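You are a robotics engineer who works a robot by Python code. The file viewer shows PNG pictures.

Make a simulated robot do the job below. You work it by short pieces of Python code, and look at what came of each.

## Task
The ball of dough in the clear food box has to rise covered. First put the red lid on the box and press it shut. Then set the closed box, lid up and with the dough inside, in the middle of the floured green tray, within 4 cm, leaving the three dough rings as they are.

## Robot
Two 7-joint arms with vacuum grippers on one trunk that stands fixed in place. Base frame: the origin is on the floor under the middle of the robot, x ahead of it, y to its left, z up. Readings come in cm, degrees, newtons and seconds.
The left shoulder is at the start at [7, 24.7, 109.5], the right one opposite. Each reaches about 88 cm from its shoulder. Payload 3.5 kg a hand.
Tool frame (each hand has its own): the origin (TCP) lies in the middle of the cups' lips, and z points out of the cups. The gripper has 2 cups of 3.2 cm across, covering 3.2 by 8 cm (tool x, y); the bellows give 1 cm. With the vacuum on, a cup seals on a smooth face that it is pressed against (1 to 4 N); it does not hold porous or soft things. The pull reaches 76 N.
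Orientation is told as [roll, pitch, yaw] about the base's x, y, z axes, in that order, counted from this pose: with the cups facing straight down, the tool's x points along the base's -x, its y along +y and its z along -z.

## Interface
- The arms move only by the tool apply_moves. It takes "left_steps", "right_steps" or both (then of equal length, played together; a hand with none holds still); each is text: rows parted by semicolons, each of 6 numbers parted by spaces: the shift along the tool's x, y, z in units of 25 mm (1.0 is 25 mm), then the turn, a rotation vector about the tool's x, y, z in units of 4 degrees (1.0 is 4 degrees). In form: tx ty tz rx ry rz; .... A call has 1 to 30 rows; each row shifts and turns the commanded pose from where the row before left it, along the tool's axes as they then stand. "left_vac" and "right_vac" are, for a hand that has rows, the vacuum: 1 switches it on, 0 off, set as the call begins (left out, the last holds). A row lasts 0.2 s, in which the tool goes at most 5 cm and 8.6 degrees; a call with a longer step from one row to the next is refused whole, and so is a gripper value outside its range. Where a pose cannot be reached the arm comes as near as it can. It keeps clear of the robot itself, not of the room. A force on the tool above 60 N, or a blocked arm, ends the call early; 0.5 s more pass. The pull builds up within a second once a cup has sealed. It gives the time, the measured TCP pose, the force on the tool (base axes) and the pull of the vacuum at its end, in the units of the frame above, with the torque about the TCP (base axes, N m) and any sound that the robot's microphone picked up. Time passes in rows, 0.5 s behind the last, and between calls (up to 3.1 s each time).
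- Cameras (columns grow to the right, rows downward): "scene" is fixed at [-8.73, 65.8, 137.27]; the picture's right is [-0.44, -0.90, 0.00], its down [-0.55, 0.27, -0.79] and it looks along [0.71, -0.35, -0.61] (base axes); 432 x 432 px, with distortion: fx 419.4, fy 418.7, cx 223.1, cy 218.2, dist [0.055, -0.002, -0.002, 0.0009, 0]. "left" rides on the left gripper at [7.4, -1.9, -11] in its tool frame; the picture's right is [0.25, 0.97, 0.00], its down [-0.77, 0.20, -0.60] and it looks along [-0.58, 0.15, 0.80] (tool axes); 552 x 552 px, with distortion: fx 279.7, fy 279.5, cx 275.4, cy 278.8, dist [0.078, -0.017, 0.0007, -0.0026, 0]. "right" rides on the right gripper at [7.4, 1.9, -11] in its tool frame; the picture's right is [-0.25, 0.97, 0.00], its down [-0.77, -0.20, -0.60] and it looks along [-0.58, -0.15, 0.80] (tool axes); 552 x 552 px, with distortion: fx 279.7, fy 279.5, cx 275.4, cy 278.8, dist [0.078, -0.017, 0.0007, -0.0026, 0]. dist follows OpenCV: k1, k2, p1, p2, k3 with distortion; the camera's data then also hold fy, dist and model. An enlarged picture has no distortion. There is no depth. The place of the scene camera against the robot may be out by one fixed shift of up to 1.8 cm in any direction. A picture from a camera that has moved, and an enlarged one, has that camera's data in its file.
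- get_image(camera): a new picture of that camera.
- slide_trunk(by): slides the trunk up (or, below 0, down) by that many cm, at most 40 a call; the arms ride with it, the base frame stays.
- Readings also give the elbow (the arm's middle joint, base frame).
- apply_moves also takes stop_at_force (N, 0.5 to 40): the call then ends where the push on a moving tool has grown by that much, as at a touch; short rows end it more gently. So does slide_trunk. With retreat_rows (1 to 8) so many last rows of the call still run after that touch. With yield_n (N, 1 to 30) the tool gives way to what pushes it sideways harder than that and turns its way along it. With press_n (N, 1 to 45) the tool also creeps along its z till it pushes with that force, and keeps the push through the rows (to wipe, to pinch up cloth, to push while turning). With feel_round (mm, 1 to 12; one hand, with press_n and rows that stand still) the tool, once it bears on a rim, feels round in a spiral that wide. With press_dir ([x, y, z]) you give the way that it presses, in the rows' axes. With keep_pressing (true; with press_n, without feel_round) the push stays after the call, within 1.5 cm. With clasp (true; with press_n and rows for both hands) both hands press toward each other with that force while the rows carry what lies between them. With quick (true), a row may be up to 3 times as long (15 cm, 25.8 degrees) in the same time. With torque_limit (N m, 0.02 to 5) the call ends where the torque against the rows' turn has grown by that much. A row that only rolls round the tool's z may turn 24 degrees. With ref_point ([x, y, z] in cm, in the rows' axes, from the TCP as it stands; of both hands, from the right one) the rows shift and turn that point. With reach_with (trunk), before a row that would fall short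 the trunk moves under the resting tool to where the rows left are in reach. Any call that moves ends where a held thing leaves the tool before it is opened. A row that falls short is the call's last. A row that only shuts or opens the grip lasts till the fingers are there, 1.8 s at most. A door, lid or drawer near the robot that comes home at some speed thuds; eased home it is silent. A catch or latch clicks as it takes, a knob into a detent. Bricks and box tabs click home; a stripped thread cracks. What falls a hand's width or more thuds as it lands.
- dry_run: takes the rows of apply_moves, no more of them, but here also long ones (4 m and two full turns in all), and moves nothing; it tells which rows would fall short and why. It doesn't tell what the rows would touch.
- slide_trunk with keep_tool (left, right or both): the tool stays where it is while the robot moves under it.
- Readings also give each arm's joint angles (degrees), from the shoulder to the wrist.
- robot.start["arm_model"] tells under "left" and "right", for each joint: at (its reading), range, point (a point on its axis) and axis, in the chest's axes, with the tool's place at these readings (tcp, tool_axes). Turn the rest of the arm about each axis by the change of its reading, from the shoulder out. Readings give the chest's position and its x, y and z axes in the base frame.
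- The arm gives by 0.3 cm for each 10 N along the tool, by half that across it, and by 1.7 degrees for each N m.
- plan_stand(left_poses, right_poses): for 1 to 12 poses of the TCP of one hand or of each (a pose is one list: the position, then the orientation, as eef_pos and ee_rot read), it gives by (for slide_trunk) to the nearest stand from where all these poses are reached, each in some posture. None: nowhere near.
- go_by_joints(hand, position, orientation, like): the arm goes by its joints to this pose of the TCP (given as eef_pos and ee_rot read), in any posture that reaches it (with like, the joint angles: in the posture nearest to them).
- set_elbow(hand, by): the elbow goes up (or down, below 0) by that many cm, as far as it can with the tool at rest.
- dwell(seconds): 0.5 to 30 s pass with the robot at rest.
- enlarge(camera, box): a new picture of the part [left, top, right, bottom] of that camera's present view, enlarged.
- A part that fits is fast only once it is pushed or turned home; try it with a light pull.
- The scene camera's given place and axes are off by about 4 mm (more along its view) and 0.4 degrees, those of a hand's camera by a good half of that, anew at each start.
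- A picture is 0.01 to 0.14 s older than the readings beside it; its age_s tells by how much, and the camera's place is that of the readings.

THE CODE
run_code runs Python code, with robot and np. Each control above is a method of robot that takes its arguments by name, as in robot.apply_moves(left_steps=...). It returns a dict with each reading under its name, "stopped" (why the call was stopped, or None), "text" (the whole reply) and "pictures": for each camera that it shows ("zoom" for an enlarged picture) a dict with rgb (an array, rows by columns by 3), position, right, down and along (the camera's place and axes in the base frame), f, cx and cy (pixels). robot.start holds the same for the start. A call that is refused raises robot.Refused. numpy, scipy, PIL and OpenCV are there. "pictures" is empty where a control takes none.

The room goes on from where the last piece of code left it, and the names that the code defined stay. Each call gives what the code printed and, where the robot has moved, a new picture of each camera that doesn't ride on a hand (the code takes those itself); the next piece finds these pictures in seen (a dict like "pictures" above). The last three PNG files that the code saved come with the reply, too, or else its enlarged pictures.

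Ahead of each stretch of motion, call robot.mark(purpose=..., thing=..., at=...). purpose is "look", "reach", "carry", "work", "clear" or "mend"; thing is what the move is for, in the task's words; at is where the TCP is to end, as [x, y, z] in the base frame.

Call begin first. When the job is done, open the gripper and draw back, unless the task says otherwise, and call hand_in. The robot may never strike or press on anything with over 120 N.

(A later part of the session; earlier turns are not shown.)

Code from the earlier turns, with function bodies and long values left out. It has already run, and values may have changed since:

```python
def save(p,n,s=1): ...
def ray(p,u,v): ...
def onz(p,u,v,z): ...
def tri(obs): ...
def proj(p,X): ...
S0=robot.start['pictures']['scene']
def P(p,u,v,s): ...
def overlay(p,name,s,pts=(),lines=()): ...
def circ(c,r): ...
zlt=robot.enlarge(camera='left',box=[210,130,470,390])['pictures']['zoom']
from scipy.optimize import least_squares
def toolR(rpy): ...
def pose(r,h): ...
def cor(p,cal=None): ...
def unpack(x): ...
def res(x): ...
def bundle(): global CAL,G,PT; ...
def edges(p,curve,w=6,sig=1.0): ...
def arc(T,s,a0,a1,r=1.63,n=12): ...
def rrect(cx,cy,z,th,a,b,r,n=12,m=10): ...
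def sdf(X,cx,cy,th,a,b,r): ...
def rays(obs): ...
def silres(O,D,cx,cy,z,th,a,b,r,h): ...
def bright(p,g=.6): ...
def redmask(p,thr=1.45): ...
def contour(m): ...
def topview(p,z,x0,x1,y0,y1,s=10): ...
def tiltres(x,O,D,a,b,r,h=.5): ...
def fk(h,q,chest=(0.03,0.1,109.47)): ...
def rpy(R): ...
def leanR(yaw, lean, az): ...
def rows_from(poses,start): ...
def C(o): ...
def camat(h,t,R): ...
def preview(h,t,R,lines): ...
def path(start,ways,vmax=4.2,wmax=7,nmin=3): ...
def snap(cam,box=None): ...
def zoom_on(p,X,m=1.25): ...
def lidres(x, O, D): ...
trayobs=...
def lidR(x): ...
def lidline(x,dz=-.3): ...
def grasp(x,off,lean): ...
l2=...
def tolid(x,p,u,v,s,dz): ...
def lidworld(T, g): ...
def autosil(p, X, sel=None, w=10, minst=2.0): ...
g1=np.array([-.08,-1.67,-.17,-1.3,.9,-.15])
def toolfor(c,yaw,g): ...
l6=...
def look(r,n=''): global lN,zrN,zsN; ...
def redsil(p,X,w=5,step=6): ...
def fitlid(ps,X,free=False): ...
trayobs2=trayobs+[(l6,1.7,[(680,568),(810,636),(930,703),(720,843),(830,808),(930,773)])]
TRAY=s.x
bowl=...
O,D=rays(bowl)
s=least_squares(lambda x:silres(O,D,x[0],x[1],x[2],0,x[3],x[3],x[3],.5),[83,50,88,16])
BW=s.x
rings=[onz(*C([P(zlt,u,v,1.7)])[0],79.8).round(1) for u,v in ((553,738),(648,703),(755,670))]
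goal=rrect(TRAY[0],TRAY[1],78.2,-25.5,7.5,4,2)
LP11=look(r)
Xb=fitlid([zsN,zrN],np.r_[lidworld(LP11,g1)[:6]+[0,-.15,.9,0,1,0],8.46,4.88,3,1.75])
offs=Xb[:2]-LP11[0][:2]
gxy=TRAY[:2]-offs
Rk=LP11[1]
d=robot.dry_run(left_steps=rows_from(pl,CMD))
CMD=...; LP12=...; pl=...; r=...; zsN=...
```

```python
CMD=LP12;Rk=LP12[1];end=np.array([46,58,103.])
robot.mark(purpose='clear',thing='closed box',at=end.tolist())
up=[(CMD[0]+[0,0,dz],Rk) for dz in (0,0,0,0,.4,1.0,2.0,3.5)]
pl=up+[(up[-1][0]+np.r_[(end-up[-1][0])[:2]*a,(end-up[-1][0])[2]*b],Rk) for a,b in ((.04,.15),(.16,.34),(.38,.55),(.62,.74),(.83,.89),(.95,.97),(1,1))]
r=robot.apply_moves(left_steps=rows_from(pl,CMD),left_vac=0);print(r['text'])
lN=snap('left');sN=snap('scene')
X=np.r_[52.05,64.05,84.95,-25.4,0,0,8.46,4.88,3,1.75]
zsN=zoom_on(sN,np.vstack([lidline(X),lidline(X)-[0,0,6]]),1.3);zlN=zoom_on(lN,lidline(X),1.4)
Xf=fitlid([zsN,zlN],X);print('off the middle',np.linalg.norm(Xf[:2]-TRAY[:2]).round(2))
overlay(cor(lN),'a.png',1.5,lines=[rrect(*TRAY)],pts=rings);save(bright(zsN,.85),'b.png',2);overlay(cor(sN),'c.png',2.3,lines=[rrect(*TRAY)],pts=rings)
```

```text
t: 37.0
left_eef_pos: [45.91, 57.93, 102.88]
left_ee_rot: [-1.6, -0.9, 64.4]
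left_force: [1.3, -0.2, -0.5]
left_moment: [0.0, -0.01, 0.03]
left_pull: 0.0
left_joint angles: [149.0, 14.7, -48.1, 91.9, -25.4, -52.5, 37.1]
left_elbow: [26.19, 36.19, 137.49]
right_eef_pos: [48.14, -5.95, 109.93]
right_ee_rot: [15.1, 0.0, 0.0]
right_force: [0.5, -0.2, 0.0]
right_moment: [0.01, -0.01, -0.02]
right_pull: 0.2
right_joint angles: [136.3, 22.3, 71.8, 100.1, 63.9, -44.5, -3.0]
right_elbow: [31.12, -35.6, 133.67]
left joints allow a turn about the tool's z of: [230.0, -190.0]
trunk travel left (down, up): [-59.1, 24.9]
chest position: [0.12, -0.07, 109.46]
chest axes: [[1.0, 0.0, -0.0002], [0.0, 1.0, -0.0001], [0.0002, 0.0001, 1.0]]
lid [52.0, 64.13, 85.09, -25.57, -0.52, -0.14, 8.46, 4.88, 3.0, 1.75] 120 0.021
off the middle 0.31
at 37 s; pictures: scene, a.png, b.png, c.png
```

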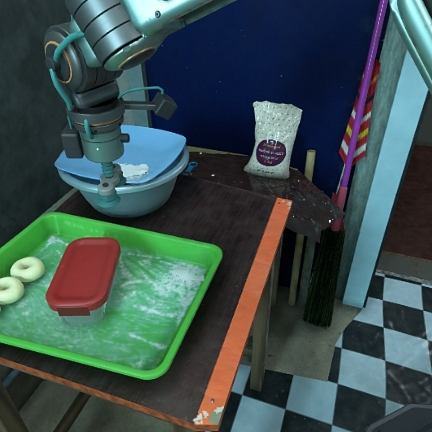

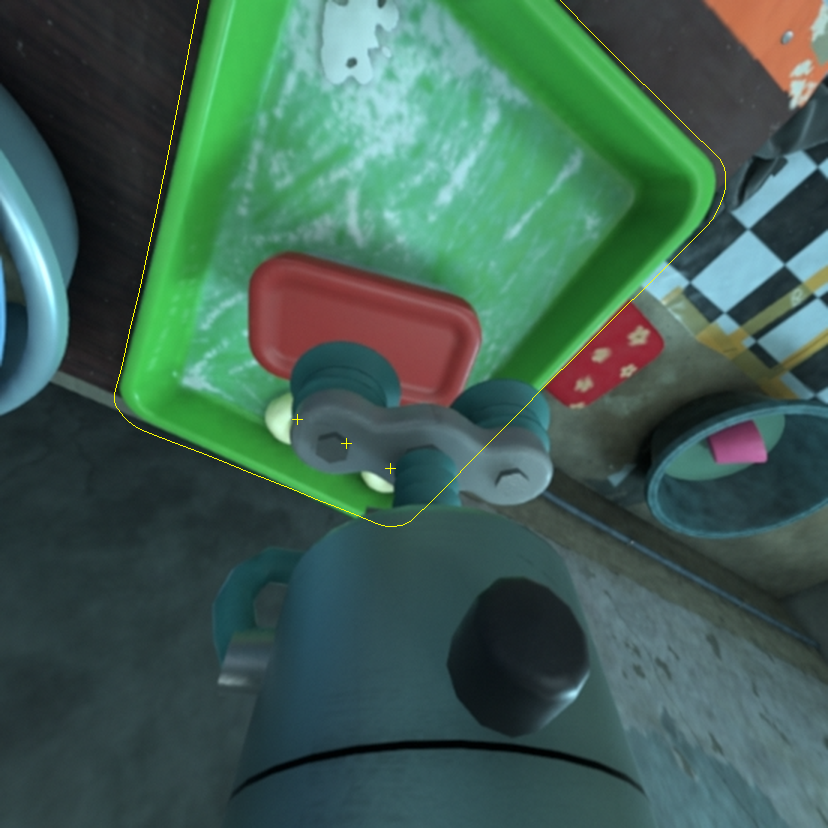

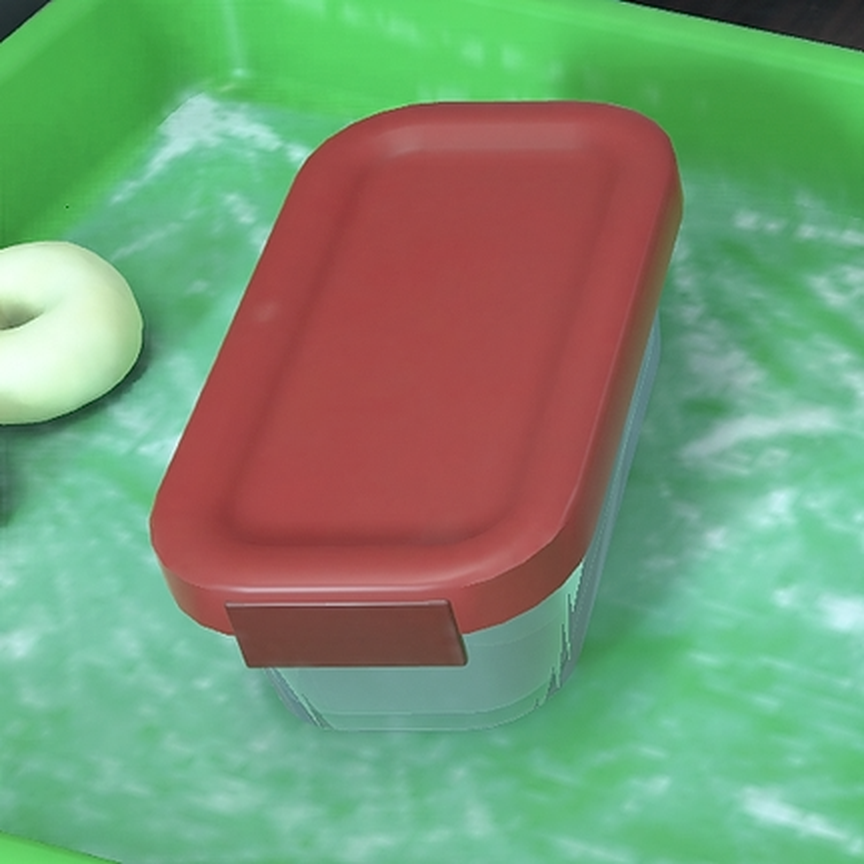

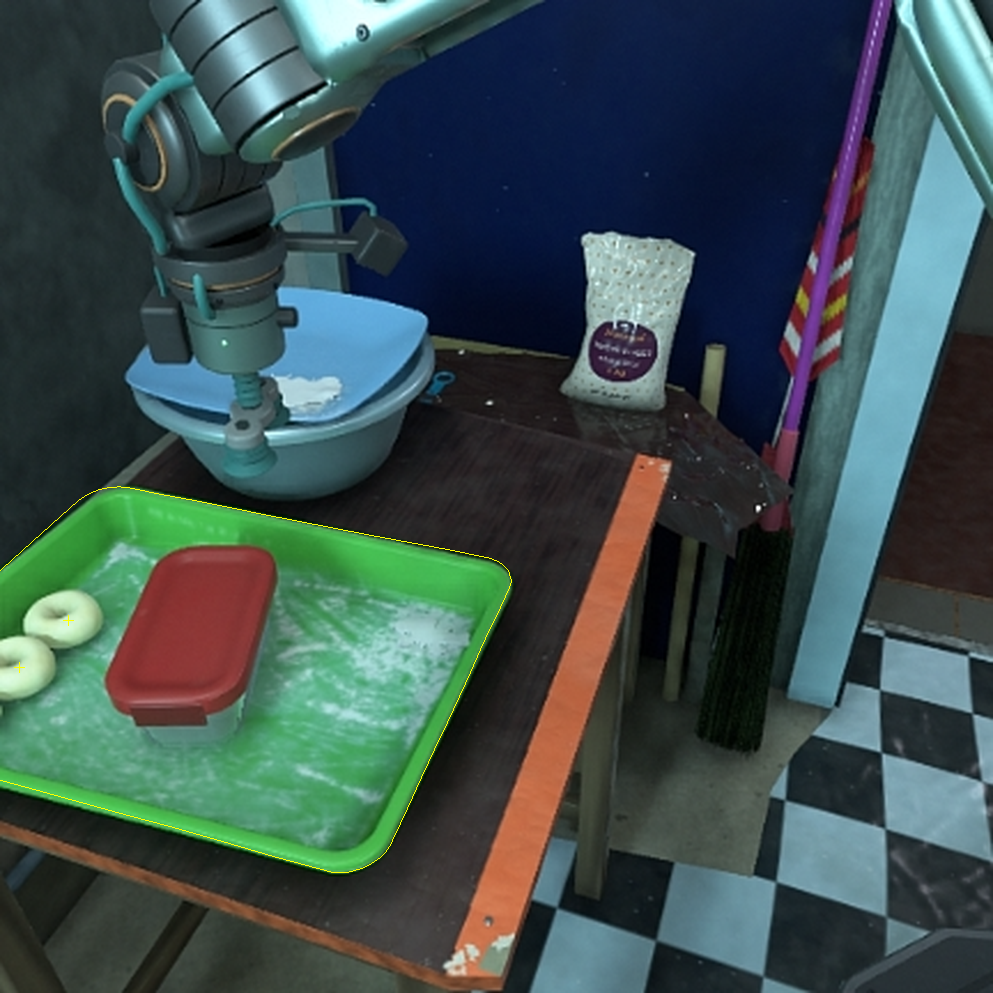

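Request:
hand_in()

```text
Handed in.
```

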